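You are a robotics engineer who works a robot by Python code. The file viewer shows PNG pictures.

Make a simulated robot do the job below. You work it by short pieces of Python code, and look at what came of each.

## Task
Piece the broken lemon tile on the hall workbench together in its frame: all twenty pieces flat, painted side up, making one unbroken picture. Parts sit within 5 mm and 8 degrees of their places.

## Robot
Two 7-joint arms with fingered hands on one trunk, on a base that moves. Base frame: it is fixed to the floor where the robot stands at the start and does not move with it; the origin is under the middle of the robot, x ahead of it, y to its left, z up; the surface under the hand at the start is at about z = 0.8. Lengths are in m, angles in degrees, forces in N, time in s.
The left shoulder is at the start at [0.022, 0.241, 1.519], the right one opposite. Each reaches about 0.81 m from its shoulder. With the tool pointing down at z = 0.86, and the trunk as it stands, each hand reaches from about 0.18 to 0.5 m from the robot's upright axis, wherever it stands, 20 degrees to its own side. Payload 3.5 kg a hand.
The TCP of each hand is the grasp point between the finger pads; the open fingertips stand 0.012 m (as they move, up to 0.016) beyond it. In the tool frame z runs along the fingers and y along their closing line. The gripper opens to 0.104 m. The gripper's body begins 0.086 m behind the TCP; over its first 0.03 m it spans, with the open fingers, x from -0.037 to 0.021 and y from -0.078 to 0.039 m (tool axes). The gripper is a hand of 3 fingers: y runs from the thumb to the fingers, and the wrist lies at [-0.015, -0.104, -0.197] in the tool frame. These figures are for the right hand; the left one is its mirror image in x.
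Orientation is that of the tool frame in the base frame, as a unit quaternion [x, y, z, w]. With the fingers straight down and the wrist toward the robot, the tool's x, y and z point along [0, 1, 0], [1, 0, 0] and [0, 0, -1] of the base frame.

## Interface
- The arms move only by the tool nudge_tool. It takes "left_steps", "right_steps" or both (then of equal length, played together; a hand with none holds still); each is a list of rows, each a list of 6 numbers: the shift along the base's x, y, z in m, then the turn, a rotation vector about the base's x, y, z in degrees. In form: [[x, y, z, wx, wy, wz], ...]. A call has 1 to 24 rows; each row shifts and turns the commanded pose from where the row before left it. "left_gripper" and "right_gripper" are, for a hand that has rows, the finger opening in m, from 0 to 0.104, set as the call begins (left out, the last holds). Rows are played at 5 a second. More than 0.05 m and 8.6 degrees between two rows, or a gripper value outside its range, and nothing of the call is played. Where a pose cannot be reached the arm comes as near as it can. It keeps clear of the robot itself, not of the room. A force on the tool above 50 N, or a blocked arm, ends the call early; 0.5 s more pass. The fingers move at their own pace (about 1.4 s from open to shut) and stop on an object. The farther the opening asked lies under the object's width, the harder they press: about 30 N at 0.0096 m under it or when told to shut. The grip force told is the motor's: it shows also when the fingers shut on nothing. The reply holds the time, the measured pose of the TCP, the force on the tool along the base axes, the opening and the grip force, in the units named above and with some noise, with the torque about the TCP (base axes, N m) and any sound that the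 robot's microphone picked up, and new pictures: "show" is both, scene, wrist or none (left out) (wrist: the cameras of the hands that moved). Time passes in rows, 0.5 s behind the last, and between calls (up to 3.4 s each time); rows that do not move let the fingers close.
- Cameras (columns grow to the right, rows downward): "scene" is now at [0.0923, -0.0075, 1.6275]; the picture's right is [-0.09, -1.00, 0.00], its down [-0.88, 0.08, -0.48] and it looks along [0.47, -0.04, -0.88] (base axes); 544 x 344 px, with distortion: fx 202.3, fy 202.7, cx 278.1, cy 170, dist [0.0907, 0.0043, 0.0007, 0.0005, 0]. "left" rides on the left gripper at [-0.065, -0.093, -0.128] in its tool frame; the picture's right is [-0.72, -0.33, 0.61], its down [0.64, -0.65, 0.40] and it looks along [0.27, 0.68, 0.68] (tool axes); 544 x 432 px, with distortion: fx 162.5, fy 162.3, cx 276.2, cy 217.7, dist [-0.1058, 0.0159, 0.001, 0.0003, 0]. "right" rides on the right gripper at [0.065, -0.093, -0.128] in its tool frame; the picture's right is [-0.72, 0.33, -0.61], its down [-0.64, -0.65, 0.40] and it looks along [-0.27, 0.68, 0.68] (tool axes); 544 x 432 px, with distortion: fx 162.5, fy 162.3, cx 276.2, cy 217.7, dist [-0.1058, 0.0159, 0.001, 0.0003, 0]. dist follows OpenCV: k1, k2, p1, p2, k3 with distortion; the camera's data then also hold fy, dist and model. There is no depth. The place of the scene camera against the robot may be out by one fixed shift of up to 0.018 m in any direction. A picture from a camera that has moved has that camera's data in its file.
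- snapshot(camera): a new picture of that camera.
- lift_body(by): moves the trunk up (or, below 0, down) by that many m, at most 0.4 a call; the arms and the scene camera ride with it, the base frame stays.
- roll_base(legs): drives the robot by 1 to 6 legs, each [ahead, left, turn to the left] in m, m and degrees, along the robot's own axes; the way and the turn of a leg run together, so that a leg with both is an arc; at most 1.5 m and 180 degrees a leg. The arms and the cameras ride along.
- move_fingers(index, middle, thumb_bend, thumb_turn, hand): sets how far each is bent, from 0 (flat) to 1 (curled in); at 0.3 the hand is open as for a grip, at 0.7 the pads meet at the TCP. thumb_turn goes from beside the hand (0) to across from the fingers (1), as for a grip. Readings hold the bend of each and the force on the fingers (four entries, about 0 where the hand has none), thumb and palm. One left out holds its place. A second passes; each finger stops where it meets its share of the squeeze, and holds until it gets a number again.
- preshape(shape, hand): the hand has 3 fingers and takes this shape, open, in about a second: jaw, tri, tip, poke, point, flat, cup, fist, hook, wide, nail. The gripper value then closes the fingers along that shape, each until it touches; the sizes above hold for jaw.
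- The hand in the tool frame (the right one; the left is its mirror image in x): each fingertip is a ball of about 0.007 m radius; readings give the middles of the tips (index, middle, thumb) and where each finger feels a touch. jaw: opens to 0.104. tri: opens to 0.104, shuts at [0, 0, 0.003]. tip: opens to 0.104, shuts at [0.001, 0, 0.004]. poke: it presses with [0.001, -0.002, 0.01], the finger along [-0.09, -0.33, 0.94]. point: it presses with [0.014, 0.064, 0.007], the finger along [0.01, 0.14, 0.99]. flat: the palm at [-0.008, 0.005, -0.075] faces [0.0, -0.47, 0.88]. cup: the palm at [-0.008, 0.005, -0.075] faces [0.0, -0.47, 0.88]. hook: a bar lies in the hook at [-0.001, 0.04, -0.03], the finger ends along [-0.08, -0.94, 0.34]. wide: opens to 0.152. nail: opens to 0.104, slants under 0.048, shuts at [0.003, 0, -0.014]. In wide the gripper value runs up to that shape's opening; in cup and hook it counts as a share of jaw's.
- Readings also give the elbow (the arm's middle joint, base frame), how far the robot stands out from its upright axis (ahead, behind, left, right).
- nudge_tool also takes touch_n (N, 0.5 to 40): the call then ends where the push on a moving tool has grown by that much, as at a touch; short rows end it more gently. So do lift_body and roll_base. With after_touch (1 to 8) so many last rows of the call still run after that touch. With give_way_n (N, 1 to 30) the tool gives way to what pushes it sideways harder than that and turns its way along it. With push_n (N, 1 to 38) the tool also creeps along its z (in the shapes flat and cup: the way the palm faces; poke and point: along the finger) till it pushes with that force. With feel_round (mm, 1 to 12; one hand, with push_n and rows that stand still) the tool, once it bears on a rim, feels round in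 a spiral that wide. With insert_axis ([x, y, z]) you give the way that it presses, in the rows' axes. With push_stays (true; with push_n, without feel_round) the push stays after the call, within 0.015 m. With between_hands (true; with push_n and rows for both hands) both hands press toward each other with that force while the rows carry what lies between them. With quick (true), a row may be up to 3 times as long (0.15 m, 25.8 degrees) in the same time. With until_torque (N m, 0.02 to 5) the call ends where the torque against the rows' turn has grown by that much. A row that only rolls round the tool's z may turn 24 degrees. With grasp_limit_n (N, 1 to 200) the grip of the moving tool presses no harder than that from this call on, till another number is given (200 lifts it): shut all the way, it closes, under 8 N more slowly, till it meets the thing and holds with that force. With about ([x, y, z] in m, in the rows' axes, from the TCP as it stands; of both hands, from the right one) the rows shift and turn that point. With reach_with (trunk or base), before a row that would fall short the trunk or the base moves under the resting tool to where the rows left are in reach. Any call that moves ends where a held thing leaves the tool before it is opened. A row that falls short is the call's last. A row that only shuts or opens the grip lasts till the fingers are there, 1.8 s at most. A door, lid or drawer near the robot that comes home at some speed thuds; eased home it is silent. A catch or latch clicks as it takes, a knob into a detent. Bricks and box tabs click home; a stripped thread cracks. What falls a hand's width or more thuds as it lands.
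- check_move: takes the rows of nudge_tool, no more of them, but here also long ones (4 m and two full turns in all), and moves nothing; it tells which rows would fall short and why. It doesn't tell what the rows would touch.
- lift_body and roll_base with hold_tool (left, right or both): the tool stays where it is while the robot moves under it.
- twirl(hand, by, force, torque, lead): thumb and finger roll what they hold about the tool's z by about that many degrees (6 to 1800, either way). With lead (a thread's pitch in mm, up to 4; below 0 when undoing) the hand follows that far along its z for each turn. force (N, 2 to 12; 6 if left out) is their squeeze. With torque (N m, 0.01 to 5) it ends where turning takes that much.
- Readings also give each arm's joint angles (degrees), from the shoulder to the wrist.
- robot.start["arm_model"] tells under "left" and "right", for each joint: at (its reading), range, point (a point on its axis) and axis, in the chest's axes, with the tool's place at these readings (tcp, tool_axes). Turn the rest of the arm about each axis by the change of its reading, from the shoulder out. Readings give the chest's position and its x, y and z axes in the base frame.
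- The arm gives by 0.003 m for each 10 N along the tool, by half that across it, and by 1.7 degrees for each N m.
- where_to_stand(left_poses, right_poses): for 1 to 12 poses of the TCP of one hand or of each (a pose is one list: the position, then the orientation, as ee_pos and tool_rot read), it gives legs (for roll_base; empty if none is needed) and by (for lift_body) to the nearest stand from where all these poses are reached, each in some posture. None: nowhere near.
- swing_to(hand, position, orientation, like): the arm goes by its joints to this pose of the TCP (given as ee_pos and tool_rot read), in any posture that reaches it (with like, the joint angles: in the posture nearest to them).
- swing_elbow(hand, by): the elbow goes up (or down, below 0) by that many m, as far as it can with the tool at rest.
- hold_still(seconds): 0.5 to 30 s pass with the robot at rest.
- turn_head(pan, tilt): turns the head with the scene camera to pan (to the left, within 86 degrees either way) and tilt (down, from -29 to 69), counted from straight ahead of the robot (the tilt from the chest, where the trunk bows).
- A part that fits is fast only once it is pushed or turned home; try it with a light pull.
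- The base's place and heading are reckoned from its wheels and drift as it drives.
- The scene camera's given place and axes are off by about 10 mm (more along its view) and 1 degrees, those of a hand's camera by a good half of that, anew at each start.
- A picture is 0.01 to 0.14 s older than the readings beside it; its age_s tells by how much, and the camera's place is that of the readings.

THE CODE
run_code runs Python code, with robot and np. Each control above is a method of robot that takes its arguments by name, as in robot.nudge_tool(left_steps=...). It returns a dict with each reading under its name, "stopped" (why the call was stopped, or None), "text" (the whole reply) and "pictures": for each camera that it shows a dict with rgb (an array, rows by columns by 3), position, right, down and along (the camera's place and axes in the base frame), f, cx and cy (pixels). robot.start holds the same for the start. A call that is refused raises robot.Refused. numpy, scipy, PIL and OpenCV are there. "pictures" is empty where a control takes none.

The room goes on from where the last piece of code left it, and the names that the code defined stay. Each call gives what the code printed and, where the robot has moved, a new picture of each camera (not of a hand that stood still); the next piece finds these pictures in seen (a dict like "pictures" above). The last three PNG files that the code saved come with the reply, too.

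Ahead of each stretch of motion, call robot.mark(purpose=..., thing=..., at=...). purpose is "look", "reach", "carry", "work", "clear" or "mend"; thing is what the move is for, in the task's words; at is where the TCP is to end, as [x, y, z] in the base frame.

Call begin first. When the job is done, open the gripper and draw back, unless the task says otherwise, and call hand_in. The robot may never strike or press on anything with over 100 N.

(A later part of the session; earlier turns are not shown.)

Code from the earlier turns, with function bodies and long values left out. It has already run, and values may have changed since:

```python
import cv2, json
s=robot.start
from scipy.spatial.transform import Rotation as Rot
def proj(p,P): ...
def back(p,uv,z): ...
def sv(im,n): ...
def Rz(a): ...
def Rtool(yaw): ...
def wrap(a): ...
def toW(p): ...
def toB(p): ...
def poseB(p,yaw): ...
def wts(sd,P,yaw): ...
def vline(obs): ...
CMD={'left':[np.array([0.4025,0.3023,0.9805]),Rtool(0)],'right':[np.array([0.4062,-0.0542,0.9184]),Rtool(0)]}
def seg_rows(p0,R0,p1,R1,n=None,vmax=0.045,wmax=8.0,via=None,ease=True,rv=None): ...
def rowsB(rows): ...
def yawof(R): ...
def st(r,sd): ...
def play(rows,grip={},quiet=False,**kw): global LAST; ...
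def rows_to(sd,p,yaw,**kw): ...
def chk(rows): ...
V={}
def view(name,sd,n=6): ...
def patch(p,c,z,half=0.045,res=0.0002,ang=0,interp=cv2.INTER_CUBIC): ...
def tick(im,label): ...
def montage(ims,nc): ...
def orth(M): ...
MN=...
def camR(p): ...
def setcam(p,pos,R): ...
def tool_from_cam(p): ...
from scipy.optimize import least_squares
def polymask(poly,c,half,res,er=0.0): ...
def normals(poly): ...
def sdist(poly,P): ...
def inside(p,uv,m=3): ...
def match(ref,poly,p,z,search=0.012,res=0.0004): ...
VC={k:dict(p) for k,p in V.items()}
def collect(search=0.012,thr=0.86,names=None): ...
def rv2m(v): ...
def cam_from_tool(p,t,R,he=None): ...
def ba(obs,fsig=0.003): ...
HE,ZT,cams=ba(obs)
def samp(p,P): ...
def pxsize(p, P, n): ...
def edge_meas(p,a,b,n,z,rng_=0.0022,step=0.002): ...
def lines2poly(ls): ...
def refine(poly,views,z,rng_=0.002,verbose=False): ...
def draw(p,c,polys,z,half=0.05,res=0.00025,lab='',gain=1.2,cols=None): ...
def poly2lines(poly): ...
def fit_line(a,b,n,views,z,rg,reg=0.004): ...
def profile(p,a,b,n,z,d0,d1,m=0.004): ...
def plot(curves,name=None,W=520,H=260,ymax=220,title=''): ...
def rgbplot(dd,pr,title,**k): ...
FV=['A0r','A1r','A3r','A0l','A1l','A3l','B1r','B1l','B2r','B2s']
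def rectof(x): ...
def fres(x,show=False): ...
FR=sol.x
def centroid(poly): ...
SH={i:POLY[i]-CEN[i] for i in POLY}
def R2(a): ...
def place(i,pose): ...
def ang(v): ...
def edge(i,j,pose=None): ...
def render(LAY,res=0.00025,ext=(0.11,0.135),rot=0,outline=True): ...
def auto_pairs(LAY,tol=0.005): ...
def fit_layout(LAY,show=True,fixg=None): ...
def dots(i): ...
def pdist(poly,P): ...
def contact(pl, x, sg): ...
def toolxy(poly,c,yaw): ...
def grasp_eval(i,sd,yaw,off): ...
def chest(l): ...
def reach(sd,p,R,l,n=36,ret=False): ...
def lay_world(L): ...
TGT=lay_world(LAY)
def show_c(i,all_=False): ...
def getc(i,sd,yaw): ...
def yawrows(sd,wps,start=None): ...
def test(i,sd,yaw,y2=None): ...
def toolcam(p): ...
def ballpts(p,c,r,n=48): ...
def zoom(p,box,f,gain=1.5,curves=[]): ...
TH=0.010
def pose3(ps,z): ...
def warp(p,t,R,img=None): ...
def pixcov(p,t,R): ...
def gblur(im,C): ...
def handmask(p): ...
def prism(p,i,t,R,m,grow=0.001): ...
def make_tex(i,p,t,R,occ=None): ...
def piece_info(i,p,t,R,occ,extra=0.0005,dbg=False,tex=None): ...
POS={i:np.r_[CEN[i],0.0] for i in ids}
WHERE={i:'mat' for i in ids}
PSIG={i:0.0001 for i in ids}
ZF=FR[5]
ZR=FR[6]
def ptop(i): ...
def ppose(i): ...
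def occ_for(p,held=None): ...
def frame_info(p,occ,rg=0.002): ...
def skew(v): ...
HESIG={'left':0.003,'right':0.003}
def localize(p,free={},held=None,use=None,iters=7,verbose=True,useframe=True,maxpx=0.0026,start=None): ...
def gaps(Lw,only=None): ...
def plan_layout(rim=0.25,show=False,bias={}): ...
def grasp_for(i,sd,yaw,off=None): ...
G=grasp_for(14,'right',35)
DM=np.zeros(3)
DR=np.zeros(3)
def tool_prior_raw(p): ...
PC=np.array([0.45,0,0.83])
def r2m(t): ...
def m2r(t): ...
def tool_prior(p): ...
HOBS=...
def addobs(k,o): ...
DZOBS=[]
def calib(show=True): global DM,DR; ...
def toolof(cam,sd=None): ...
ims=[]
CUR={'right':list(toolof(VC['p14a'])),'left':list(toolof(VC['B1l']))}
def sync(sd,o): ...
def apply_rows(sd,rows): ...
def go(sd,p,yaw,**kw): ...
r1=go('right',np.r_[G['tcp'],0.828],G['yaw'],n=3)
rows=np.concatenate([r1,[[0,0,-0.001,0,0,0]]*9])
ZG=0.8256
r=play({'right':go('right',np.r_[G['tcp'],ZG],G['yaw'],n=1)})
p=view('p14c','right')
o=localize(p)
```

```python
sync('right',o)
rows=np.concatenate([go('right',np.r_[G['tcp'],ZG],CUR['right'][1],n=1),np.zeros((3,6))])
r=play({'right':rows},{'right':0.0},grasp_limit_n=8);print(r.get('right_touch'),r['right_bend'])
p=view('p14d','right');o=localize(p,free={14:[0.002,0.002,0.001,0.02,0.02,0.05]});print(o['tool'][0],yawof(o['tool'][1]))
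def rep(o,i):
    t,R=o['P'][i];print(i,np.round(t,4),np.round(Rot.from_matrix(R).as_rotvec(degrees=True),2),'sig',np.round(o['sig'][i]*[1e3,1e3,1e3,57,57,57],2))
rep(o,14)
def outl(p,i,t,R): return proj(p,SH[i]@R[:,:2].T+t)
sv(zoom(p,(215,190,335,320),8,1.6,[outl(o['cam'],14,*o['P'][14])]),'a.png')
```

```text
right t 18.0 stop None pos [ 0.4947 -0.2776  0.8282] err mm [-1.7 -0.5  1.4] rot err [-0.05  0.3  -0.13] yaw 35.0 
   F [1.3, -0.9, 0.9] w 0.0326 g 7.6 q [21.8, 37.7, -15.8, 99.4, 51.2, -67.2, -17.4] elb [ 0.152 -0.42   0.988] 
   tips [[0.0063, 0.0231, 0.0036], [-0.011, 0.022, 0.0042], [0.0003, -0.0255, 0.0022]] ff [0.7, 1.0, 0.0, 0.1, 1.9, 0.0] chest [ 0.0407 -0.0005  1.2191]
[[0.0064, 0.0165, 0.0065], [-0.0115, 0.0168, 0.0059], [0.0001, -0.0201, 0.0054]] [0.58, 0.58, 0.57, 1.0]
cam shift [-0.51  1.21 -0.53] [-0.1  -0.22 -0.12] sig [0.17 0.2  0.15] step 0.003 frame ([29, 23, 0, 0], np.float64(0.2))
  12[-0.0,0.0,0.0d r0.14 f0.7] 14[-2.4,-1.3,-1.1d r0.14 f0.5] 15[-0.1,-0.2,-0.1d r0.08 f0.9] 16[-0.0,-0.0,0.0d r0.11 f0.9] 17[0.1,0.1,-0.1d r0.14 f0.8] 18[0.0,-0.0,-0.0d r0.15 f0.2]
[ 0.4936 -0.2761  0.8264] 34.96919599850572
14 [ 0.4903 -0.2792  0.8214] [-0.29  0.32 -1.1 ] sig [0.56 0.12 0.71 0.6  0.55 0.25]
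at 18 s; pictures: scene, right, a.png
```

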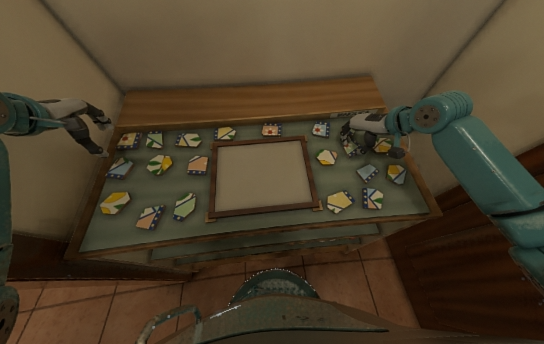

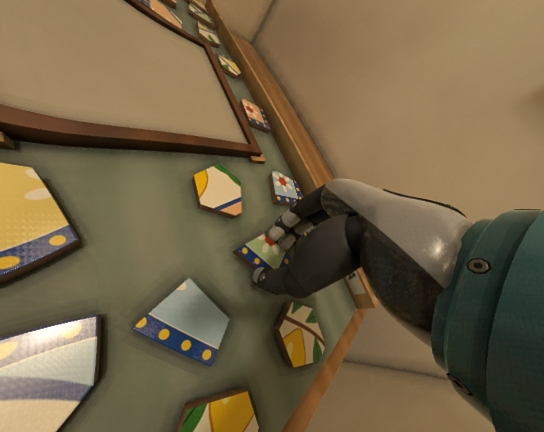

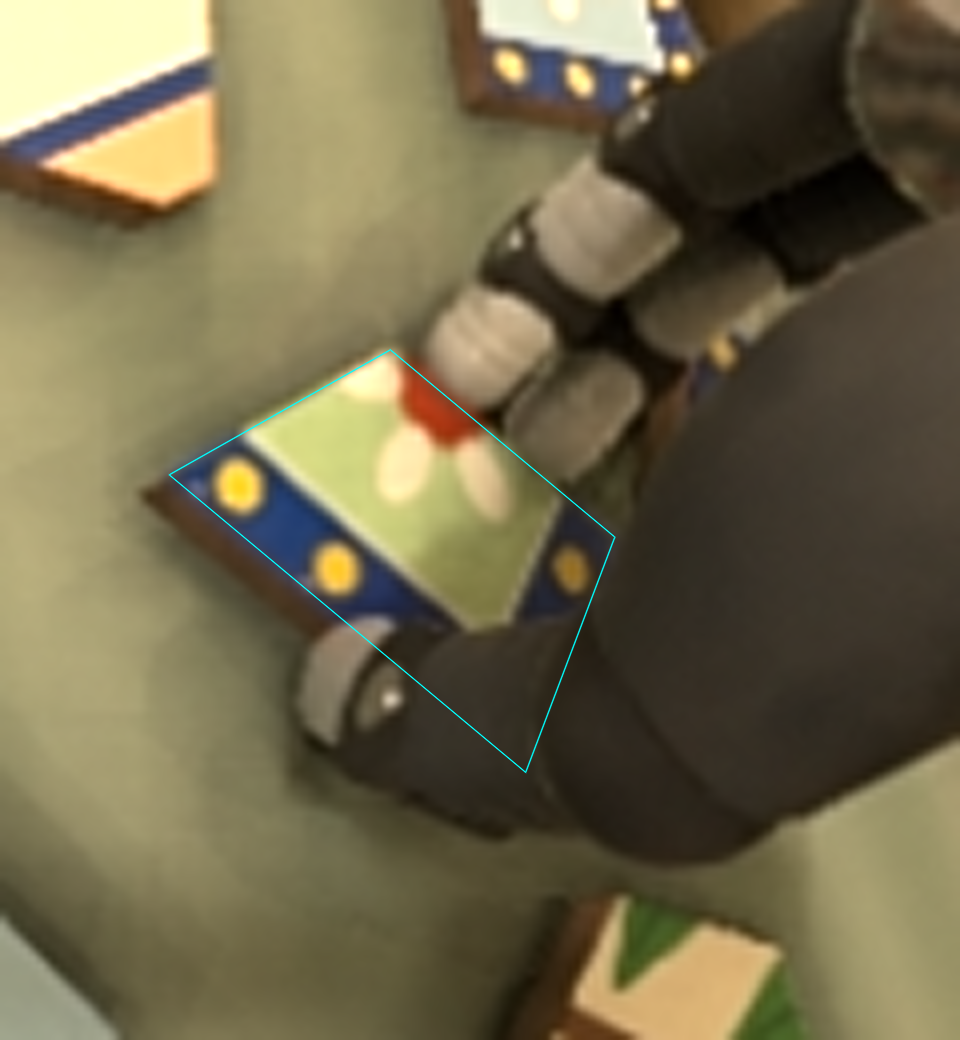

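```python
HELD={}
def take(sd,i,name):
    p=V[name];o=localize(p,free={i:(0.003,3)});sync(sd,o)
    t,R=o['P'][i];tt,tR=o['tool'];HELD[sd]=[i,tR.T@(t-tt),tR.T@R];WHERE[i]='hand'
    POS[i]=np.r_[t[:2],ang(R[:2,0])]
    print('in hand',np.round(HELD[sd][1]*1e3,2),'tool',np.round(tt,4));return o
def tool_for(sd,ps,ztop):
    i,ht,hR=HELD[sd];R=Rz(ps[2])@hR.T;return np.r_[ps[:2],ztop]-R@ht,R
o=take('right',14,'p14d')
t2,R2_=tool_for('right',TGT[14],ZF+TH+0.014);print(t2,yawof(R2_))
robot.mark(purpose='carry',thing='green corner piece of the lemon tile',at=toB(m2r(t2-[0,0,0.014])).tolist())
r=play({'right':[[0,0,0.004,0,0,0],[0,0,0.008,0,0,0],[0,0,0.008,0,0,0]]});print(r.get('right_touch'))
p=view('p14e','right');HS=[0.001,0.001,0.001,0.03,0.03,0.03]
o=localize(p,held=HELD['right']+[HS]);print(o['tool'][0])
sv(zoom(p,(215,190,335,320),8,1.6,[outl(o['cam'],14,*o['heldW'])]),'a.png')
```

```text
cam shift [-0.54  1.21 -0.53] [-0.1  -0.22 -0.12] sig [0.17 0.2  0.15] step 0.003 frame ([29, 23, 0, 0], np.float64(0.19))
  12[-0.0,0.0,0.0d r0.14 f0.7] 14[-2.4,-1.3,-1.1d r0.14 f0.5] 15[-0.1,-0.2,-0.1d r0.08 f0.9] 16[-0.0,-0.0,0.0d r0.11 f0.9] 17[0.1,0.1,-0.1d r0.14 f0.8] 18[0.0,-0.0,-0.0d r0.15 f0.2]
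in hand [-0.7  -4.49  4.99] tool [ 0.4936 -0.2761  0.8264]
[ 0.5076 -0.1077  0.849 ] 93.5170178994436
right t 19.1 stop stopped in row 3 (right hand): the held thing left the tool; the commanded pose is now the measured one pos [ 0.4948 -0.2787  0.8382] err mm [-1.6 -1.7 -8.6] rot err [-0.05  0.3  -0.13] yaw 35.0 
   F [0.2, 1.0, -0.3] w 0.0151 g 0.0 q [22.2, 38.4, -15.4, 100.8, 51.8, -68.6, -16.5] elb [ 0.15  -0.423  0.99 ] 
   tips [[0.0053, 0.0149, 0.0042], [-0.0109, 0.013, 0.0045], [-0.0005, -0.0165, 0.0023]] ff [0.0, 0.1, 0.0, 0.1, 0.1, 0.0] chest [ 0.0407 -0.0005  1.2191]
STOPPED stopped in row 3 (right hand): the held thing left the tool; the commanded pose is now the measured one
None
cam shift [-0.9   0.6  -5.92] [-0.11 -0.08 -0.13] sig [0.17 0.17 0.14] step 0.011 frame ([29, 23, 0, 0], np.float64(0.22))
  5[-0.0,0.0,0.0d r0.17 f0.8] 12[-0.0,0.0,0.0d r0.14 f0.8] 15[-0.1,-0.3,-0.1d r0.09 f0.9] 16[0.0,-0.0,-0.0d r0.11 f0.9] 17[0.0,0.0,-0.1d r0.14 f0.8] 18[0.0,-0.0,-0.0d r0.14 f0.4] 20[0.1,-0.0,0.1d r0.16 f0.3]
  held moved (world axes) [-0.04 -0.46 -0.08] [-0.04  0.02  0.56] rel 0.66 frac 0.24 sig [0.91 0.93 0.96 1.7  1.69 1.62]
[ 0.4927 -0.2773  0.8369]
at 19 s; pictures: scene, right, a.png
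```

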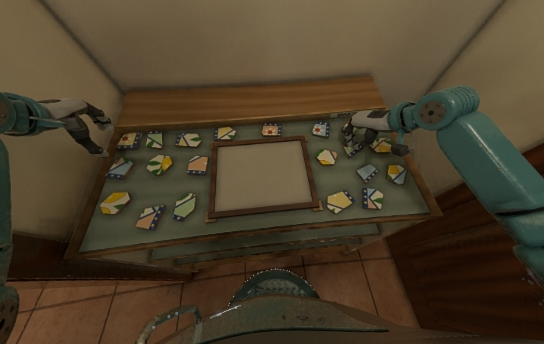

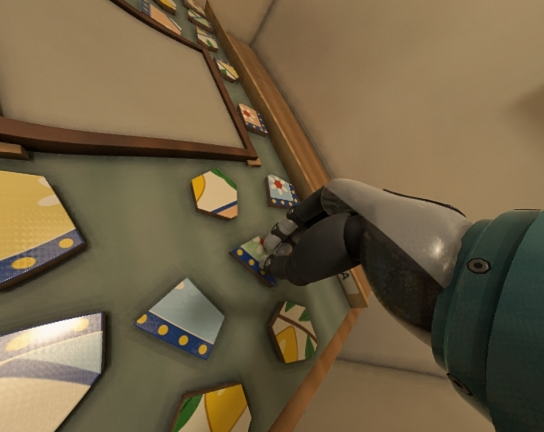

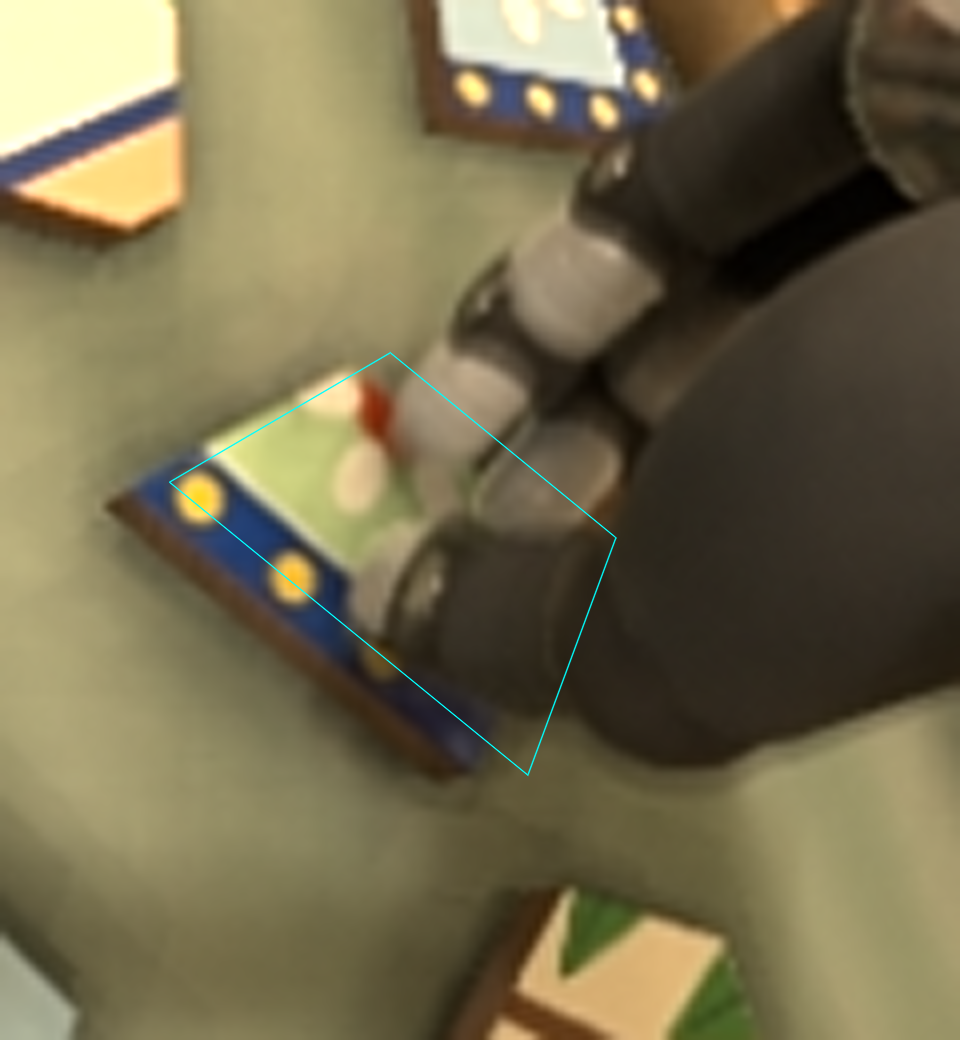

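```python
WHERE[14]='mat';HELD.pop('right');V['p14e']['cmd']=None
o=localize(V['p14e'],free={14:(0.003,4)});sync('right',o);CMD['right'][0]=m2r(CUR['right'][0])
def setpos(o,i,sig=0.0001):
    t,R=o['P'][i];POS[i]=np.r_[t[:2],ang(R[:2,0])];PSIG[i]=sig
setpos(o,14);print(POS[14])
G=grasp_for(14,'right',35+POS[14][2]);print(G)
def Rgrip(yaw,roll=0.0): return Rtool(yaw)@Rot.from_euler('x',roll,degrees=True).as_matrix()
print((Rgrip(0,-1.2)@np.array([0,-0.025,0.0025]))[2],(Rgrip(0,-1.2)@np.array([0,0.025,0.004]))[2])
ZG=0.8238
robot.mark(purpose='mend',thing='green corner piece of the lemon tile',at=toB(m2r(np.r_[G['tcp'],ZG])).tolist())
rows=np.concatenate([np.zeros((3,6)),go('right',np.r_[G['tcp'],ZG],Rgrip(G['yaw'],-1.2),n=3),np.zeros((3,6))])
r=play({'right':rows},{'right':G['w']+0.014})
p=view('p14f','right');o=localize(p,free={14:(0.001,2)});print(o['tool'][0],Rot.from_matrix(o['tool'][1]@Rgrip(G['yaw'],-1.2).T).as_rotvec(degrees=True))
```

```text
cam shift [-0.74  2.55 -0.53] [-0.06 -0.13 -0.11] sig [0.17 0.16 0.14] step 0.006 frame ([29, 23, 0, 0], np.float64(0.17))
  5[-0.0,0.0,0.0d r0.17 f0.8] 12[-0.0,0.0,0.0d r0.14 f0.8] 14[-0.3,-0.4,-0.4d r0.16 f0.4] 15[-0.1,-0.2,-0.1d r0.09 f0.9] 16[0.0,-0.0,0.0d r0.11 f0.9] 17[0.0,0.0,-0.1d r0.14 f0.8] 18[0.0,-0.0,-0.0d r0.14 f0.4] 20[0.1,-0.0,0.1d r0.16 f0.3]
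[ 0.49   -0.2796 -1.4207]
{'i': 14, 'sd': 'right', 'yaw': np.float64(33.579282403038896), 'off': np.float64(-0.001), 'tcp': array([ 0.4901, -0.2783]), 'w': np.float64(0.03656309351868491), 'dy': np.float64(-0.00023785523653336096), 'angs': [1, 1, 3], 'worst': np.float64(2.526280091067309)}
-0.0030230122057710376 -0.003475562236815458
right t 22.2 stop None pos [ 0.4924 -0.2797  0.8256] err mm [-0.5 -0.4  1.4] rot err [-0.19  0.35 -0.26] yaw 33.5 
   F [0.2, -0.3, -0.2] w 0.0481 g 0.0 q [19.4, 38.0, -14.6, 100.6, 50.8, -65.2, -16.4] elb [ 0.142 -0.422  0.985] 
   tips [[0.0058, 0.0311, 0.0038], [-0.0115, 0.0313, 0.0042], [0.0002, -0.0328, 0.0025]] ff [0.0, 0.0, 0.0, 0.0, 0.1, 0.0] chest [ 0.0407 -0.0005  1.2191]
cam shift [-0.55  0.73 -0.43] [-0.14 -0.24 -0.06] sig [0.16 0.2  0.15] step 0.002 frame ([29, 23, 0, 0], np.float64(0.17))
  12[-0.0,0.0,0.0d r0.15 f0.8] 14[-0.0,-0.0,0.0d r0.18 f0.6] 15[-0.1,-0.1,-0.1d r0.09 f0.8] 16[0.0,-0.1,0.0d r0.11 f0.9] 17[0.1,0.0,-0.0d r0.16 f0.8] 18[0.0,-0.0,-0.0d r0.15 f0.3]
[ 0.4901 -0.2782  0.8235] [-0.1248  0.121  -0.0498]
at 22 s; pictures: scene, right
```

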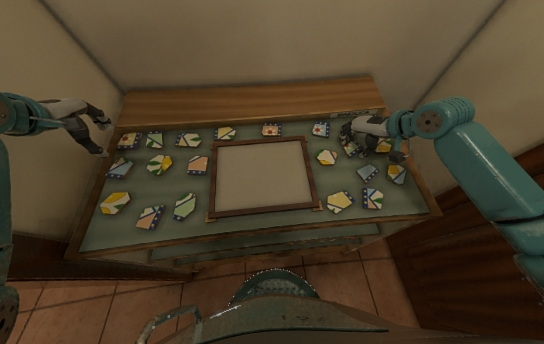

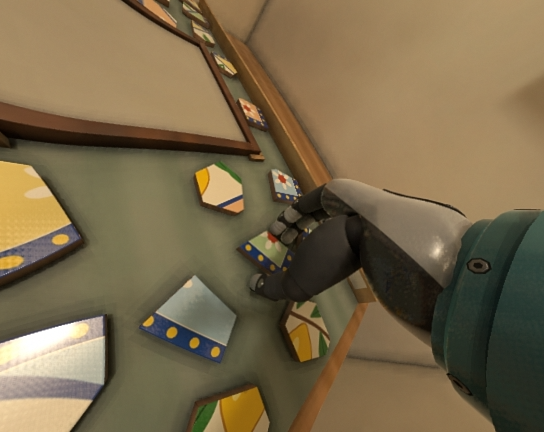

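```python
sync('right',o)
r=play({'right':np.zeros((5,6))},{'right':0.0},grasp_limit_n=10);print(r.get('right_touch'),r['right_bend'])
view('p14g','right');o=take('right',14,'p14g')
sv(zoom(V['p14g'],(215,190,335,320),8,1.6,[outl(o['cam'],14,*o['P'][14])]),'a.png')
```

```text
right t 24.2 stop None pos [ 0.4925 -0.2795  0.8257] err mm [-0.4 -0.2  1.5] rot err [-0.19  0.35 -0.26] yaw 33.5 
   F [0.0, 0.5, -0.7] w 0.0306 g 10.0 q [19.5, 38.0, -14.6, 100.6, 50.8, -65.1, -16.5] elb [ 0.142 -0.422  0.985] 
   tips [[0.0064, 0.0225, 0.0041], [-0.0102, 0.0236, 0.0042], [0.0001, -0.024, 0.0028]] ff [6.6, 3.2, 0.0, 0.1, 9.8, 0.1] chest [ 0.0407 -0.0005  1.2191]
[[0.006, 0.0176, 0.0045], [-0.011, 0.0176, 0.0037], [0.0001, -0.0199, 0.0028]] [0.58, 0.57, 0.58, 1.0]
cam shift [-0.52  0.83 -0.36] [-0.14 -0.25 -0.06] sig [0.16 0.2  0.15] step 0.002 frame ([29, 23, 0, 0], np.float64(0.19))
  12[-0.0,0.0,0.0d r0.15 f0.8] 14[-1.5,-1.4,0.5d r0.14 f0.4] 15[-0.1,-0.1,-0.1d r0.09 f0.8] 16[0.0,-0.0,0.0d r0.10 f0.9] 17[0.1,0.1,-0.0d r0.16 f0.8] 18[0.0,-0.0,-0.0d r0.15 f0.3]
in hand [-1.47 -3.07  2.11] tool [ 0.4902 -0.2781  0.8236]
at 24 s; pictures: scene, right, a.png
```

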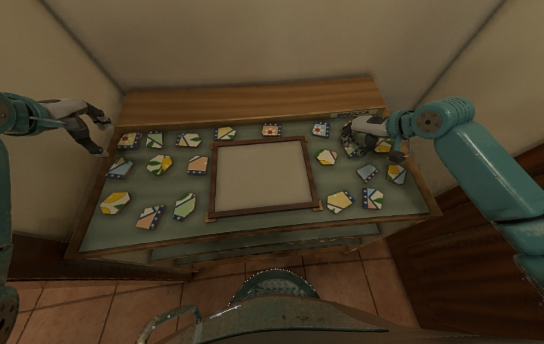

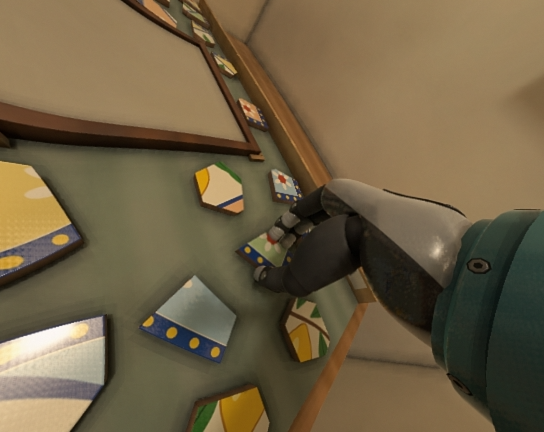

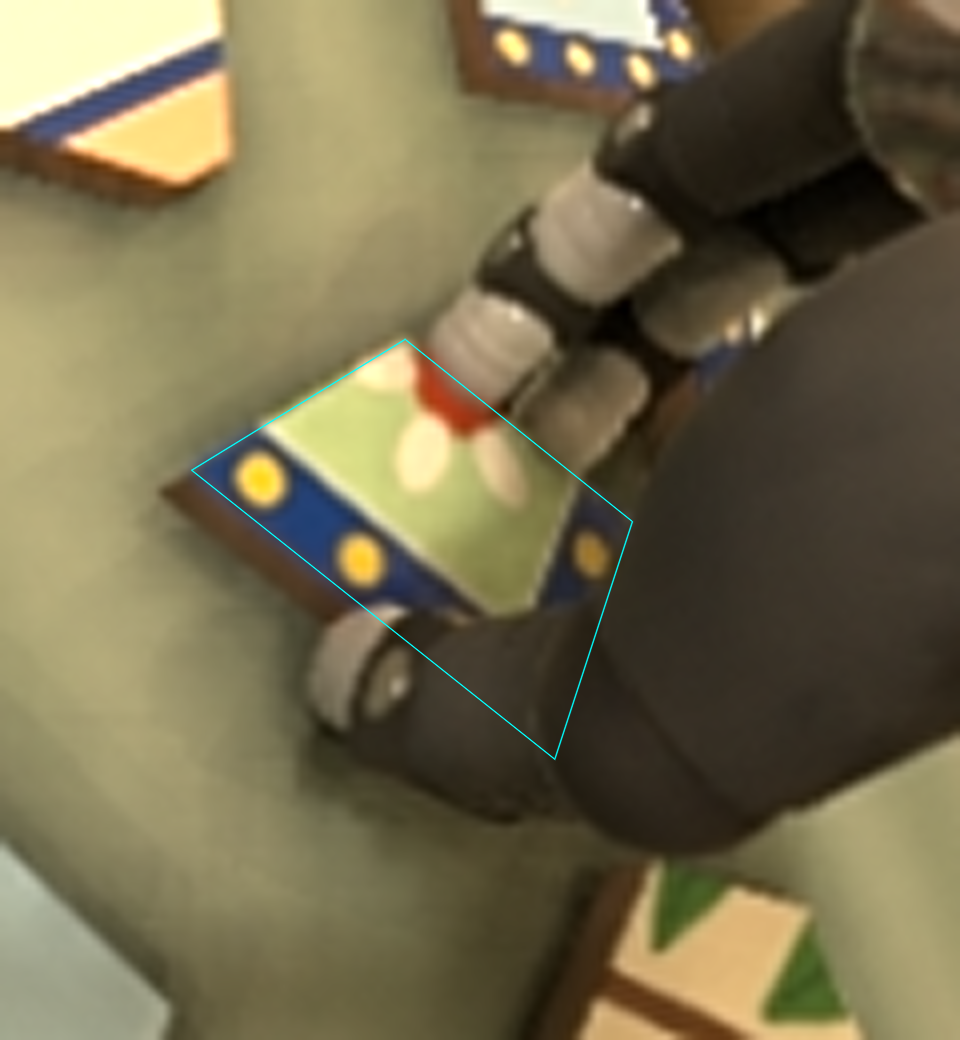

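```python
def near_rv(R0,R1,dyaw=None):
    return Rot.from_matrix(R1@R0.T).as_rotvec(degrees=True)
def path_rows(sd,p1,R1,lift=(),via=None,dyaw=None,n=None,settle=3,zc=None,vmax=0.04,wmax=8.0):
    p0,R0=CUR[sd][0].copy(),CUR[sd][1].copy();rows=[[0,0,d,0,0,0] for d in lift];p0=p0+[0,0,sum(lift)];p1=np.array(p1,float)
    if dyaw is None: dyaw=wrap(yawof(R1)-yawof(R0))
    if via is None:
        zc=zc or max(p0[2],p1[2])+0.02
        via=[np.r_[p0[:2]*0.9+p1[:2]*0.1,zc],np.r_[p1[:2]*0.95+p0[:2]*0.05,zc]]
    rs=seg_rows(p0,R0,p1,R1,n=n,via=via,rv=np.array([0,0,dyaw]),vmax=vmax,wmax=wmax)
    # spread the small remaining tilt over the way
    fr=np.cumsum(np.linalg.norm(rs[:,:3],axis=1)+1e-9);fr/=fr[-1];ya=np.cumsum(rs[:,5])
    tilt=Rot.from_matrix(R0.T@Rz(-dyaw)@R1).as_rotvec();Rp=R0
    for k in range(len(rs)):
        Rk=Rz(ya[k])@R0@rv2m(tilt*fr[k]);rs[k,3:]=Rot.from_matrix(Rk@Rp.T).as_rotvec(degrees=True);Rp=Rk
    return np.array(rows+rs.tolist()+[[0]*6]*settle,float).reshape(-1,6)
def run(sd,rows,grip=None,other=None,check=True,**kw):
    rows=np.asarray(rows,float)
    if check:
        big=[rows[k:k+2].sum(0) for k in range(0,len(rows),2)] if len(rows)>24 else rows
        t=chk({sd:big})
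        if 'every row is in reach' not in t: print(t);raise RuntimeError('not in reach')
    for k in range(0,len(rows),24):
        d={sd:rows[k:k+24]};g={} if grip is None else {sd:grip}
        if other is not None and len(other[1][k:k+24]):
            d[other[0]]=other[1][k:k+24]
            if len(other)>2 and other[2] is not None: g[other[0]]=other[2]
        r=play(d,g,quiet=k+24<len(rows),**kw)
        if r['stopped']: break
    return r
def piece_err(o,i):
    t,R=o['heldW'];w=Rot.from_matrix(R@Rz(TGT[i][2]).T).as_rotvec(degrees=True)
    print('piece',i,'vs target: xy mm',np.round((t[:2]-TGT[i][:2])*1e3,2),'bottom over floor %.2f'%((t[2]-TH-ZF)*1e3),'rot',np.round(w,2))
def showheld(name,o,i,f='a.png'):
    p=V[name];cv=[outl(o['cam'],i,*o['heldW']),proj(o['cam'],np.concatenate([np.linspace(a,b,20) for a,b in zip(np.c_[rectof(FR),np.full(4,ZR)],np.roll(np.c_[rectof(FR),np.full(4,ZR)],-1,0))]))]
    cv+=[outl(o['cam'],j,*o['P'][j]) for j in o['P'] if WHERE[j]=='frame']
    sv(zoom(p,(175,160,355,340) if p['side']=='right' else (189,160,369,340),6,1.5,cv),f)
t2,R2_=tool_for('right',TGT[14]+[-0.002,0.002,0],ZF+TH+0.012)
rows=path_rows('right',t2,R2_,lift=(0.003,0.007,0.01));print(len(rows))
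robot.mark(purpose='carry',thing='green corner piece of the lemon tile',at=toB(m2r(t2-[0,0,0.012])).tolist())
r=run('right',rows);print(r.get('right_touch'))
p=view('p14h','right');o=localize(p,held=HELD['right']+[HS]);print(o['tool'][0]-t2);piece_err(o,14);showheld('p14h',o,14)
```

```text
16
right t 27.5 stop None pos [ 0.5055 -0.1095  0.8462] err mm [-2.2 -1.1  1.4] rot err [ 0.07  0.09 -0.21] yaw 92.0 
   F [0.8, 0.4, 0.3] w 0.0307 g 10.1 q [48.2, 20.0, -36.5, 74.3, 72.0, -83.2, -64.0] elb [ 0.272 -0.327  1.014] 
   tips [[0.0064, 0.0225, 0.0041], [-0.0102, 0.0236, 0.0042], [0.0001, -0.024, 0.0028]] ff [6.5, 3.1, 0.0, 0.0, 9.7, 0.0] chest [ 0.0409 -0.0004  1.2191]
[[0.0057, 0.0179, 0.0039], [-0.011, 0.0177, 0.0035], [-0.0003, -0.0193, 0.0029]]
cam shift [-1.52  1.82 -0.47] [-0.06 -0.04  0.07] sig [0.25 0.27 0.19] step 0.002 frame ([0, 17, 29, 0], np.float64(0.23))
  12[-0.1,-0.1,0.1d r0.10 f0.9] 16[0.0,-0.0,-0.0d r0.12 f0.9]
  held moved (world axes) [-0.02  0.11 -0.27] [-0.64  0.4   0.18] rel 0.11 frac 0.42 sig [0.27 0.46 0.62 0.58 0.55 0.27]
[-0.0018  0.0004  0.0001]
piece 14 vs target: xy mm [-3.79  2.49] bottom over floor 11.84 rot [-0.38  0.54  0.35]
at 28 s; pictures: scene, right, a.png
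```

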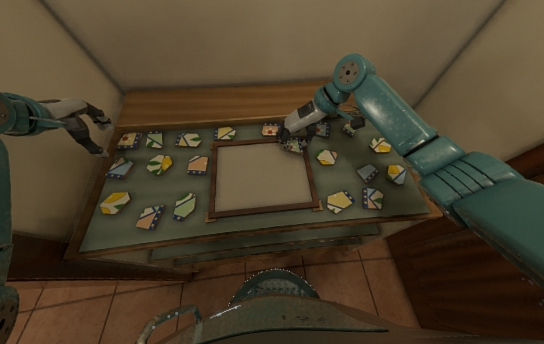

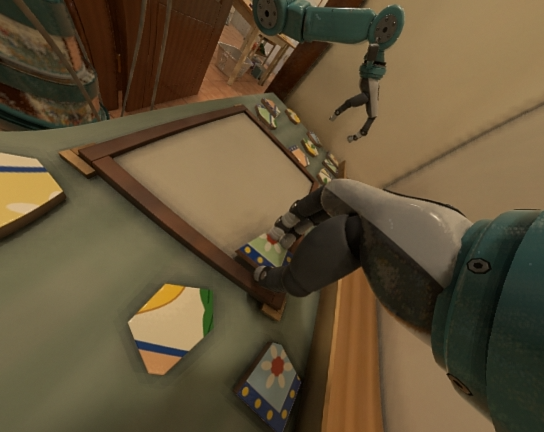

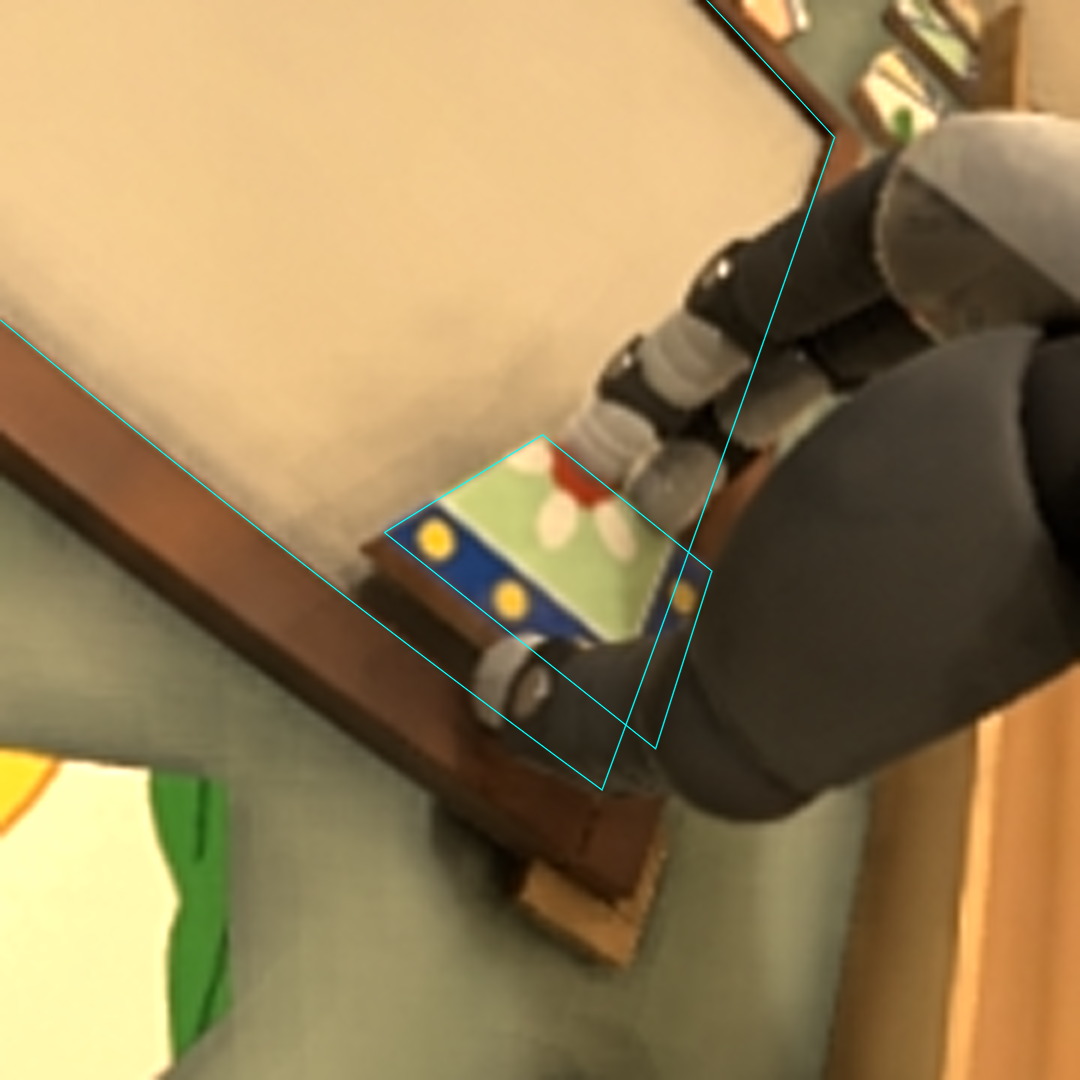

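```python
addobs('p14h',o)
WHERE[14]='hand'
for k in ['p14a','p14c','p14e','p14f']:
    oo=localize(V[k],useframe=False,verbose=False);VC[k]=oo['cam']
    if k=='p14f': pass
def frame_obs(k,occ=None,outer=False,rg=0.003):
    p=VC[k];occ=cv2.dilate(handmask(p) if occ is None else occ,np.ones((9,9),np.uint8));out=[]
    rc=rectof(FR) if not outer else rectof(np.r_[FR[:3],FR[3]+0.014,FR[4]+0.014]);n4,_=normals(rc)
    for j in range(4):
        a,b=rc[j],rc[(j+1)%4];ins=(p['position'][:2]-a)@n4[j]<0
        if outer and not ins: continue
        z=ZR if (outer or not ins) else ZF;a,b=a+(b-a)*0.12,b-(b-a)*0.12
        m=edge_meas(p,a,b,n4[j],z,rg,0.005);m=m[(m[:,2]>(6 if outer else 15))&(m[:,3]<0.0035)]
        P=a+(b-a)*m[:,:1]+m[:,1:2]*n4[j];uv=proj(p,np.c_[P,np.full(len(P),z)]);ok=occ[uv[:,1].astype(int),uv[:,0].astype(int)]==0
        if ok.sum()>=5: out.append((k,j,uv[ok],m[ok,3],outer))
    return out
FO=[]
for k in FV+['p14a','p14c','p14e','p14f']: FO+=frame_obs(k)+frame_obs(k,outer=True)
oc=occ_for(VC['p14h'],(14,)+o['heldW']);FO+=frame_obs('p14h',oc)+frame_obs('p14h',oc,True)
def fres(x,show=False):
    rc=rectof(x);n,_=normals(rc);out=[]
    for k,j,uv,ps,outer in FO:
        p=VC[k];ins=(p['position'][:2]-rc[j])@n[j]<0
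        P=back(p,uv,x[5] if (ins and not outer) else x[6])[:,:2];r=((P-rc[j])@n[j]+(x[7]*ps if not outer else -x[8]-x[9]*ps))/ps
        if show: print(k,j,'O' if outer else ('in' if ins else 'top'),'%.2f'%np.median(r),end='; ')
        out.append(r/(0.15 if outer else 0.1))
    return np.concatenate(out+[[x[7]/0.05,x[9]/0.05]])
sol=least_squares(fres,np.r_[FR[:8],0.014,0],loss='cauchy',x_scale=0.001);fres(sol.x,True);print();print(np.round(sol.x*1e3,2),'ZT',ZT)
```

```text
A0r 1 in -0.13; A0r 2 top -0.04; A0r 3 in 0.04; A0r 1 O -0.22; A0r 3 O 0.00; A1r 0 in -0.02; A1r 1 in -0.08; A1r 2 top -0.13; A1r 3 in -0.02; A1r 0 O -0.00; A1r 1 O -0.13; A1r 3 O -0.09; A3r 0 in 0.03; A3r 2 top -0.19; A3r 3 in 0.02; A3r 0 O 0.08; A3r 3 O -0.12; A0l 0 in -0.04; A0l 1 in -0.01; A0l 2 top 0.38; A0l 3 top 0.03; A0l 0 O -0.05; A0l 1 O -0.03; A1l 0 in -0.04; A1l 1 in 0.18; A1l 2 top 0.07; A1l 3 top 0.07; A1l 0 O -0.01; A1l 1 O 0.20; A3l 0 in 0.07; A3l 1 in 0.04; A3l 2 top 0.19; A3l 3 top 0.01; A3l 0 O -0.00; A3l 1 O 0.60; B1r 0 in -0.03; B1r 1 top -0.03; B1r 0 O 0.06; B1r 1 O -0.75; B2s 1 in -0.10; B2s 2 top 0.09; B2s 3 in -0.11; B2s 1 O -0.01; B2s 3 O -0.13; p14a 0 in 0.07; p14a 1 top -0.05; p14a 0 O 0.13; p14c 0 in -0.05; p14c 1 top 0.09; p14c 0 O 0.14; p14e 0 in 0.01; p14e 1 top -0.01; p14e 0 O 0.11; p14f 0 in 0.00; p14f 1 top 0.01; p14f 0 O 0.21; p14h 1 top 0.03; p14h 2 in 0.06; p14h 2 O 0.01; 
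[433.48  -5.13   7.53 100.59 125.45 819.91 824.39 142.27  13.87 127.98] ZT 0.8214698259266582
at 28 s; pictures: none, as the robot has not moved
```

```python
FR=sol.x[:8].copy();ZF=FR[5];ZR=FR[6];plan_layout();calib(False)
HT={}
_pi=piece_info
def piece_info(i,p,t,R,occ,extra=0.0005,dbg=False,tex=None):
    return _pi(i,p,t,R,occ,extra,dbg,tex or (HT.get(i) if WHERE[i]=='hand' else None))
def take(sd,i,name,show=True):
    p=V[name];o=localize(p,free={i:(0.003,3)});sync(sd,o)
    t,R=o['P'][i];tt,tR=o['tool'];HELD[sd]=[i,tR.T@(t-tt),tR.T@R];WHERE[i]='hand'
    HT[i]=make_tex(i,o['cam'],t,R);POS[i]=np.r_[t[:2],ang(R[:2,0])];HELD[sd+'0']=(HELD[sd][1].copy(),HELD[sd][2].copy())
    print('in hand',np.round(HELD[sd][1]*1e3,2),'tool',np.round(tt,4))
    if show: sv(zoom(p,(205,180,345,330) if sd=='right' else (199,180,339,330),6,1.6,[outl(o['cam'],i,t,R)]),'a.png')
    return o
WHERE[14]='mat';o=take('right',14,'p14g',False)
HS=[0.0004,0.0004,0.0004,0.02,0.02,0.02]
def hold_look(sd,name,free={},show=True,**kw):
    i=HELD[sd][0];p=V[name] if name in V else view(name,sd);o=localize(p,held=HELD[sd]+[HS],free=free,**kw);sync(sd,o);HELD[sd][1:]=o['held'][1:]
    piece_err(o,i)
    if show: showheld(name,o,i)
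    return o
o=hold_look('right','p14h',show=False)
def steps(sd,poses,settle=3):
    rows=[];p,R=CUR[sd]
    for q,Rq in poses:
        rows.append(np.r_[q-p,Rot.from_matrix(Rq@R.T).as_rotvec(degrees=True)]);p,R=q,Rq
    return np.array(rows+[np.zeros(6)]*settle)
def at(sd,off,h,dth=0):
    i=HELD[sd][0];return tool_for(sd,TGT[i]+np.r_[np.array(off)*1e-3,dth],ZF+TH+h*1e-3)
rows=steps('right',[at('right',(-2,1.7),8.5),at('right',(-1.3,1.3),5.5),at('right',(-1,1),3.7),at('right',(0,0),3.6)])
r=run('right',rows,check=False);print(r.get('right_touch'))
o=hold_look('right','p14i')
```

```text
planned gaps min 0.03 mean 0.74 max 2.05
left [-1.1  4.1  0.4] [ 0.2  -0.34 -0.02] sig [0.6 0.7 0.5]
right [-0.8  3.9 -0.2] [-0.33  0.07 -0.06] sig [0.5 0.5 0.4]
DM [-4.1  1.1  0. ] [0.4 0.4 0.3] DR [ 0.06 -0.04 -0.  ]
cam shift [-0.29  0.07 -0.15] [-0.11 -0.18 -0.08] sig [0.16 0.2  0.15] step 0.001 frame ([29, 23, 0, 0], np.float64(0.13))
  12[-0.0,0.0,0.0d r0.16 f0.8] 14[0.0,0.0,-0.0d r0.15 f0.4] 15[-0.1,-0.1,-0.1d r0.09 f0.8] 16[0.0,-0.0,0.0d r0.11 f0.9] 17[0.1,0.1,-0.0d r0.16 f0.8] 18[0.0,-0.0,-0.0d r0.15 f0.3]
in hand [-1.64 -1.6   2.37] tool [ 0.4889 -0.2787  0.8239]
cam shift [-0.21  0.37 -0.38] [-0.05 -0.02  0.04] sig [0.25 0.26 0.18] step 0.001 frame ([0, 17, 29, 0], np.float64(0.17))
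  12[-0.0,-0.0,0.1d r0.10 f0.9] 16[0.0,0.0,-0.0d r0.12 f0.9]
  held moved (world axes) [ 0.02 -0.07 -0.04] [-0.07  0.42 -0.06] rel 0.09 frac 0.41 sig [0.15 0.22 0.3  0.5  0.42 0.23]
piece 14 vs target: xy mm [-3.76  2.39] bottom over floor 12.21 rot [0.23 0.53 0.07]
right t 29.1 stop None pos [ 0.5102 -0.1118  0.8391] err mm [-1.3 -1.   2.9] rot err [-0.54  0.09 -0.03] yaw 92.1 
   F [-0.5, 0.5, 2.2] w 0.0307 g 9.5 q [48.3, 19.5, -37.0, 72.7, 71.3, -82.3, -65.2] elb [ 0.271 -0.325  1.013] 
   tips [[0.0064, 0.0225, 0.0041], [-0.0102, 0.0236, 0.0042], [0.0001, -0.024, 0.0028]] ff [7.1, 3.6, 0.0, 0.0, 13.2, 0.0] chest [ 0.0406 -0.0004  1.2191]
[[0.0057, 0.0177, 0.0036], [-0.0105, 0.0183, 0.0046], [0.0011, -0.0202, 0.0046]]
cam shift [-0.18  0.3   0.62] [-0.02 -0.01  0.09] sig [0.24 0.24 0.18] step 0.001 frame ([1, 17, 29, 0], np.float64(0.22))
  12[-0.0,-0.1,0.1d r0.10 f0.9] 16[0.0,0.0,-0.0d r0.11 f0.9]
  held moved (world axes) [-0.22  0.04  0.07] [-0.34 -0.18 -0.72] rel 0.09 frac 0.41 sig [0.15 0.22 0.3  0.53 0.43 0.24]
piece 14 vs target: xy mm [-0.47  1.16] bottom over floor 4.69 rot [-0.73 -0.12 -0.7 ]
at 29 s; pictures: scene, right, a.png
```

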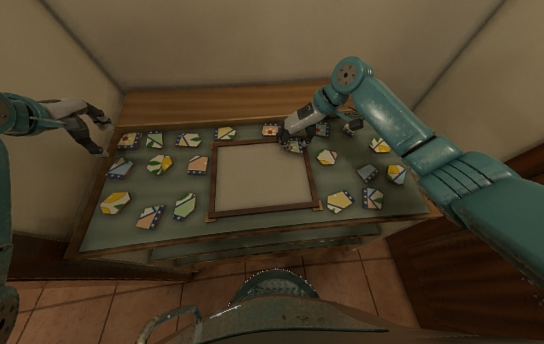

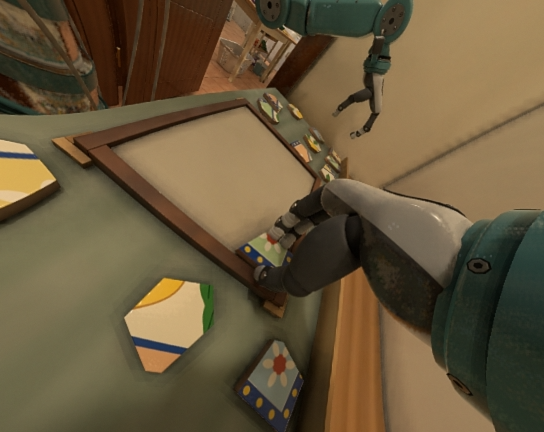

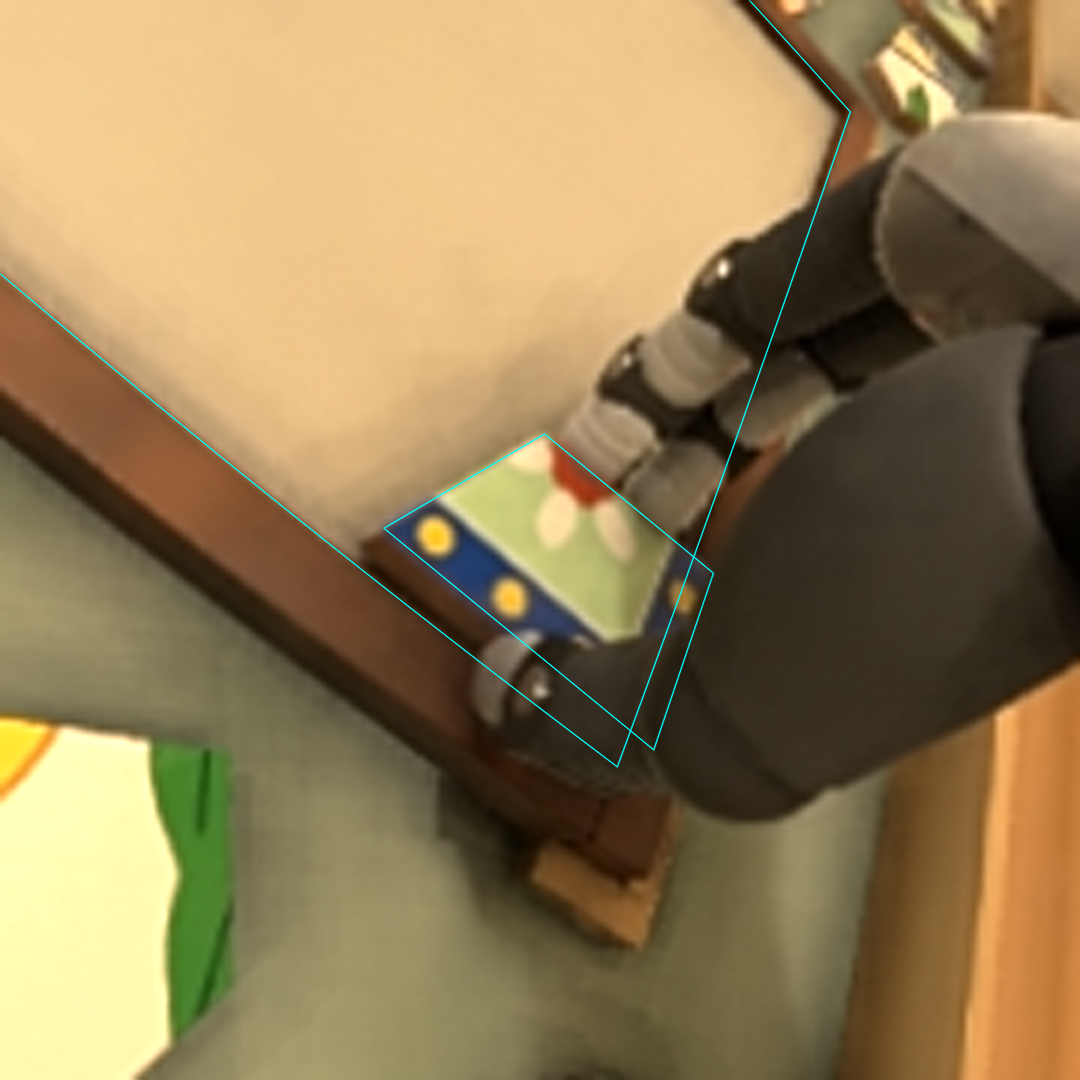

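```python
VC['p14i']=o['cam']
ims=[]
rc=rectof(FR);n4,_=normals(rc)
for k,j,f0,f1 in [('p14a',1,0.3,0.6),('p14c',1,0.3,0.6),('p14i',1,0.4,0.65),('B1r',1,0.3,0.6),('A3r',3,0.3,0.6),('A3l',3,0.3,0.6),('B1r',0,0.5,0.8),('p14i',2,0.1,0.4)]:
    a,b=rc[j],rc[(j+1)%4];tn=(VC[k]['position'][:2]-a)@n4[j]/(VC[k]['position'][2]-ZR)
    dd,pr=profile(VC[k],a+(b-a)*f0,a+(b-a)*f1,n4[j],ZR,-0.010,0.032,0.0);ims.append(rgbplot(dd,pr,'%s side %d tan %.2f'%(k,j,tn),W=800,H=220))
sv(montage(ims,2),'a.png')
sv(montage([zoom(V['p14i'],(235,245,305,325),11,2.2),zoom(V['p14i'],(45,120,115,200),11,1.8)],2),'b.png')
```

```text
at 29 s; pictures: a.png, b.png
```

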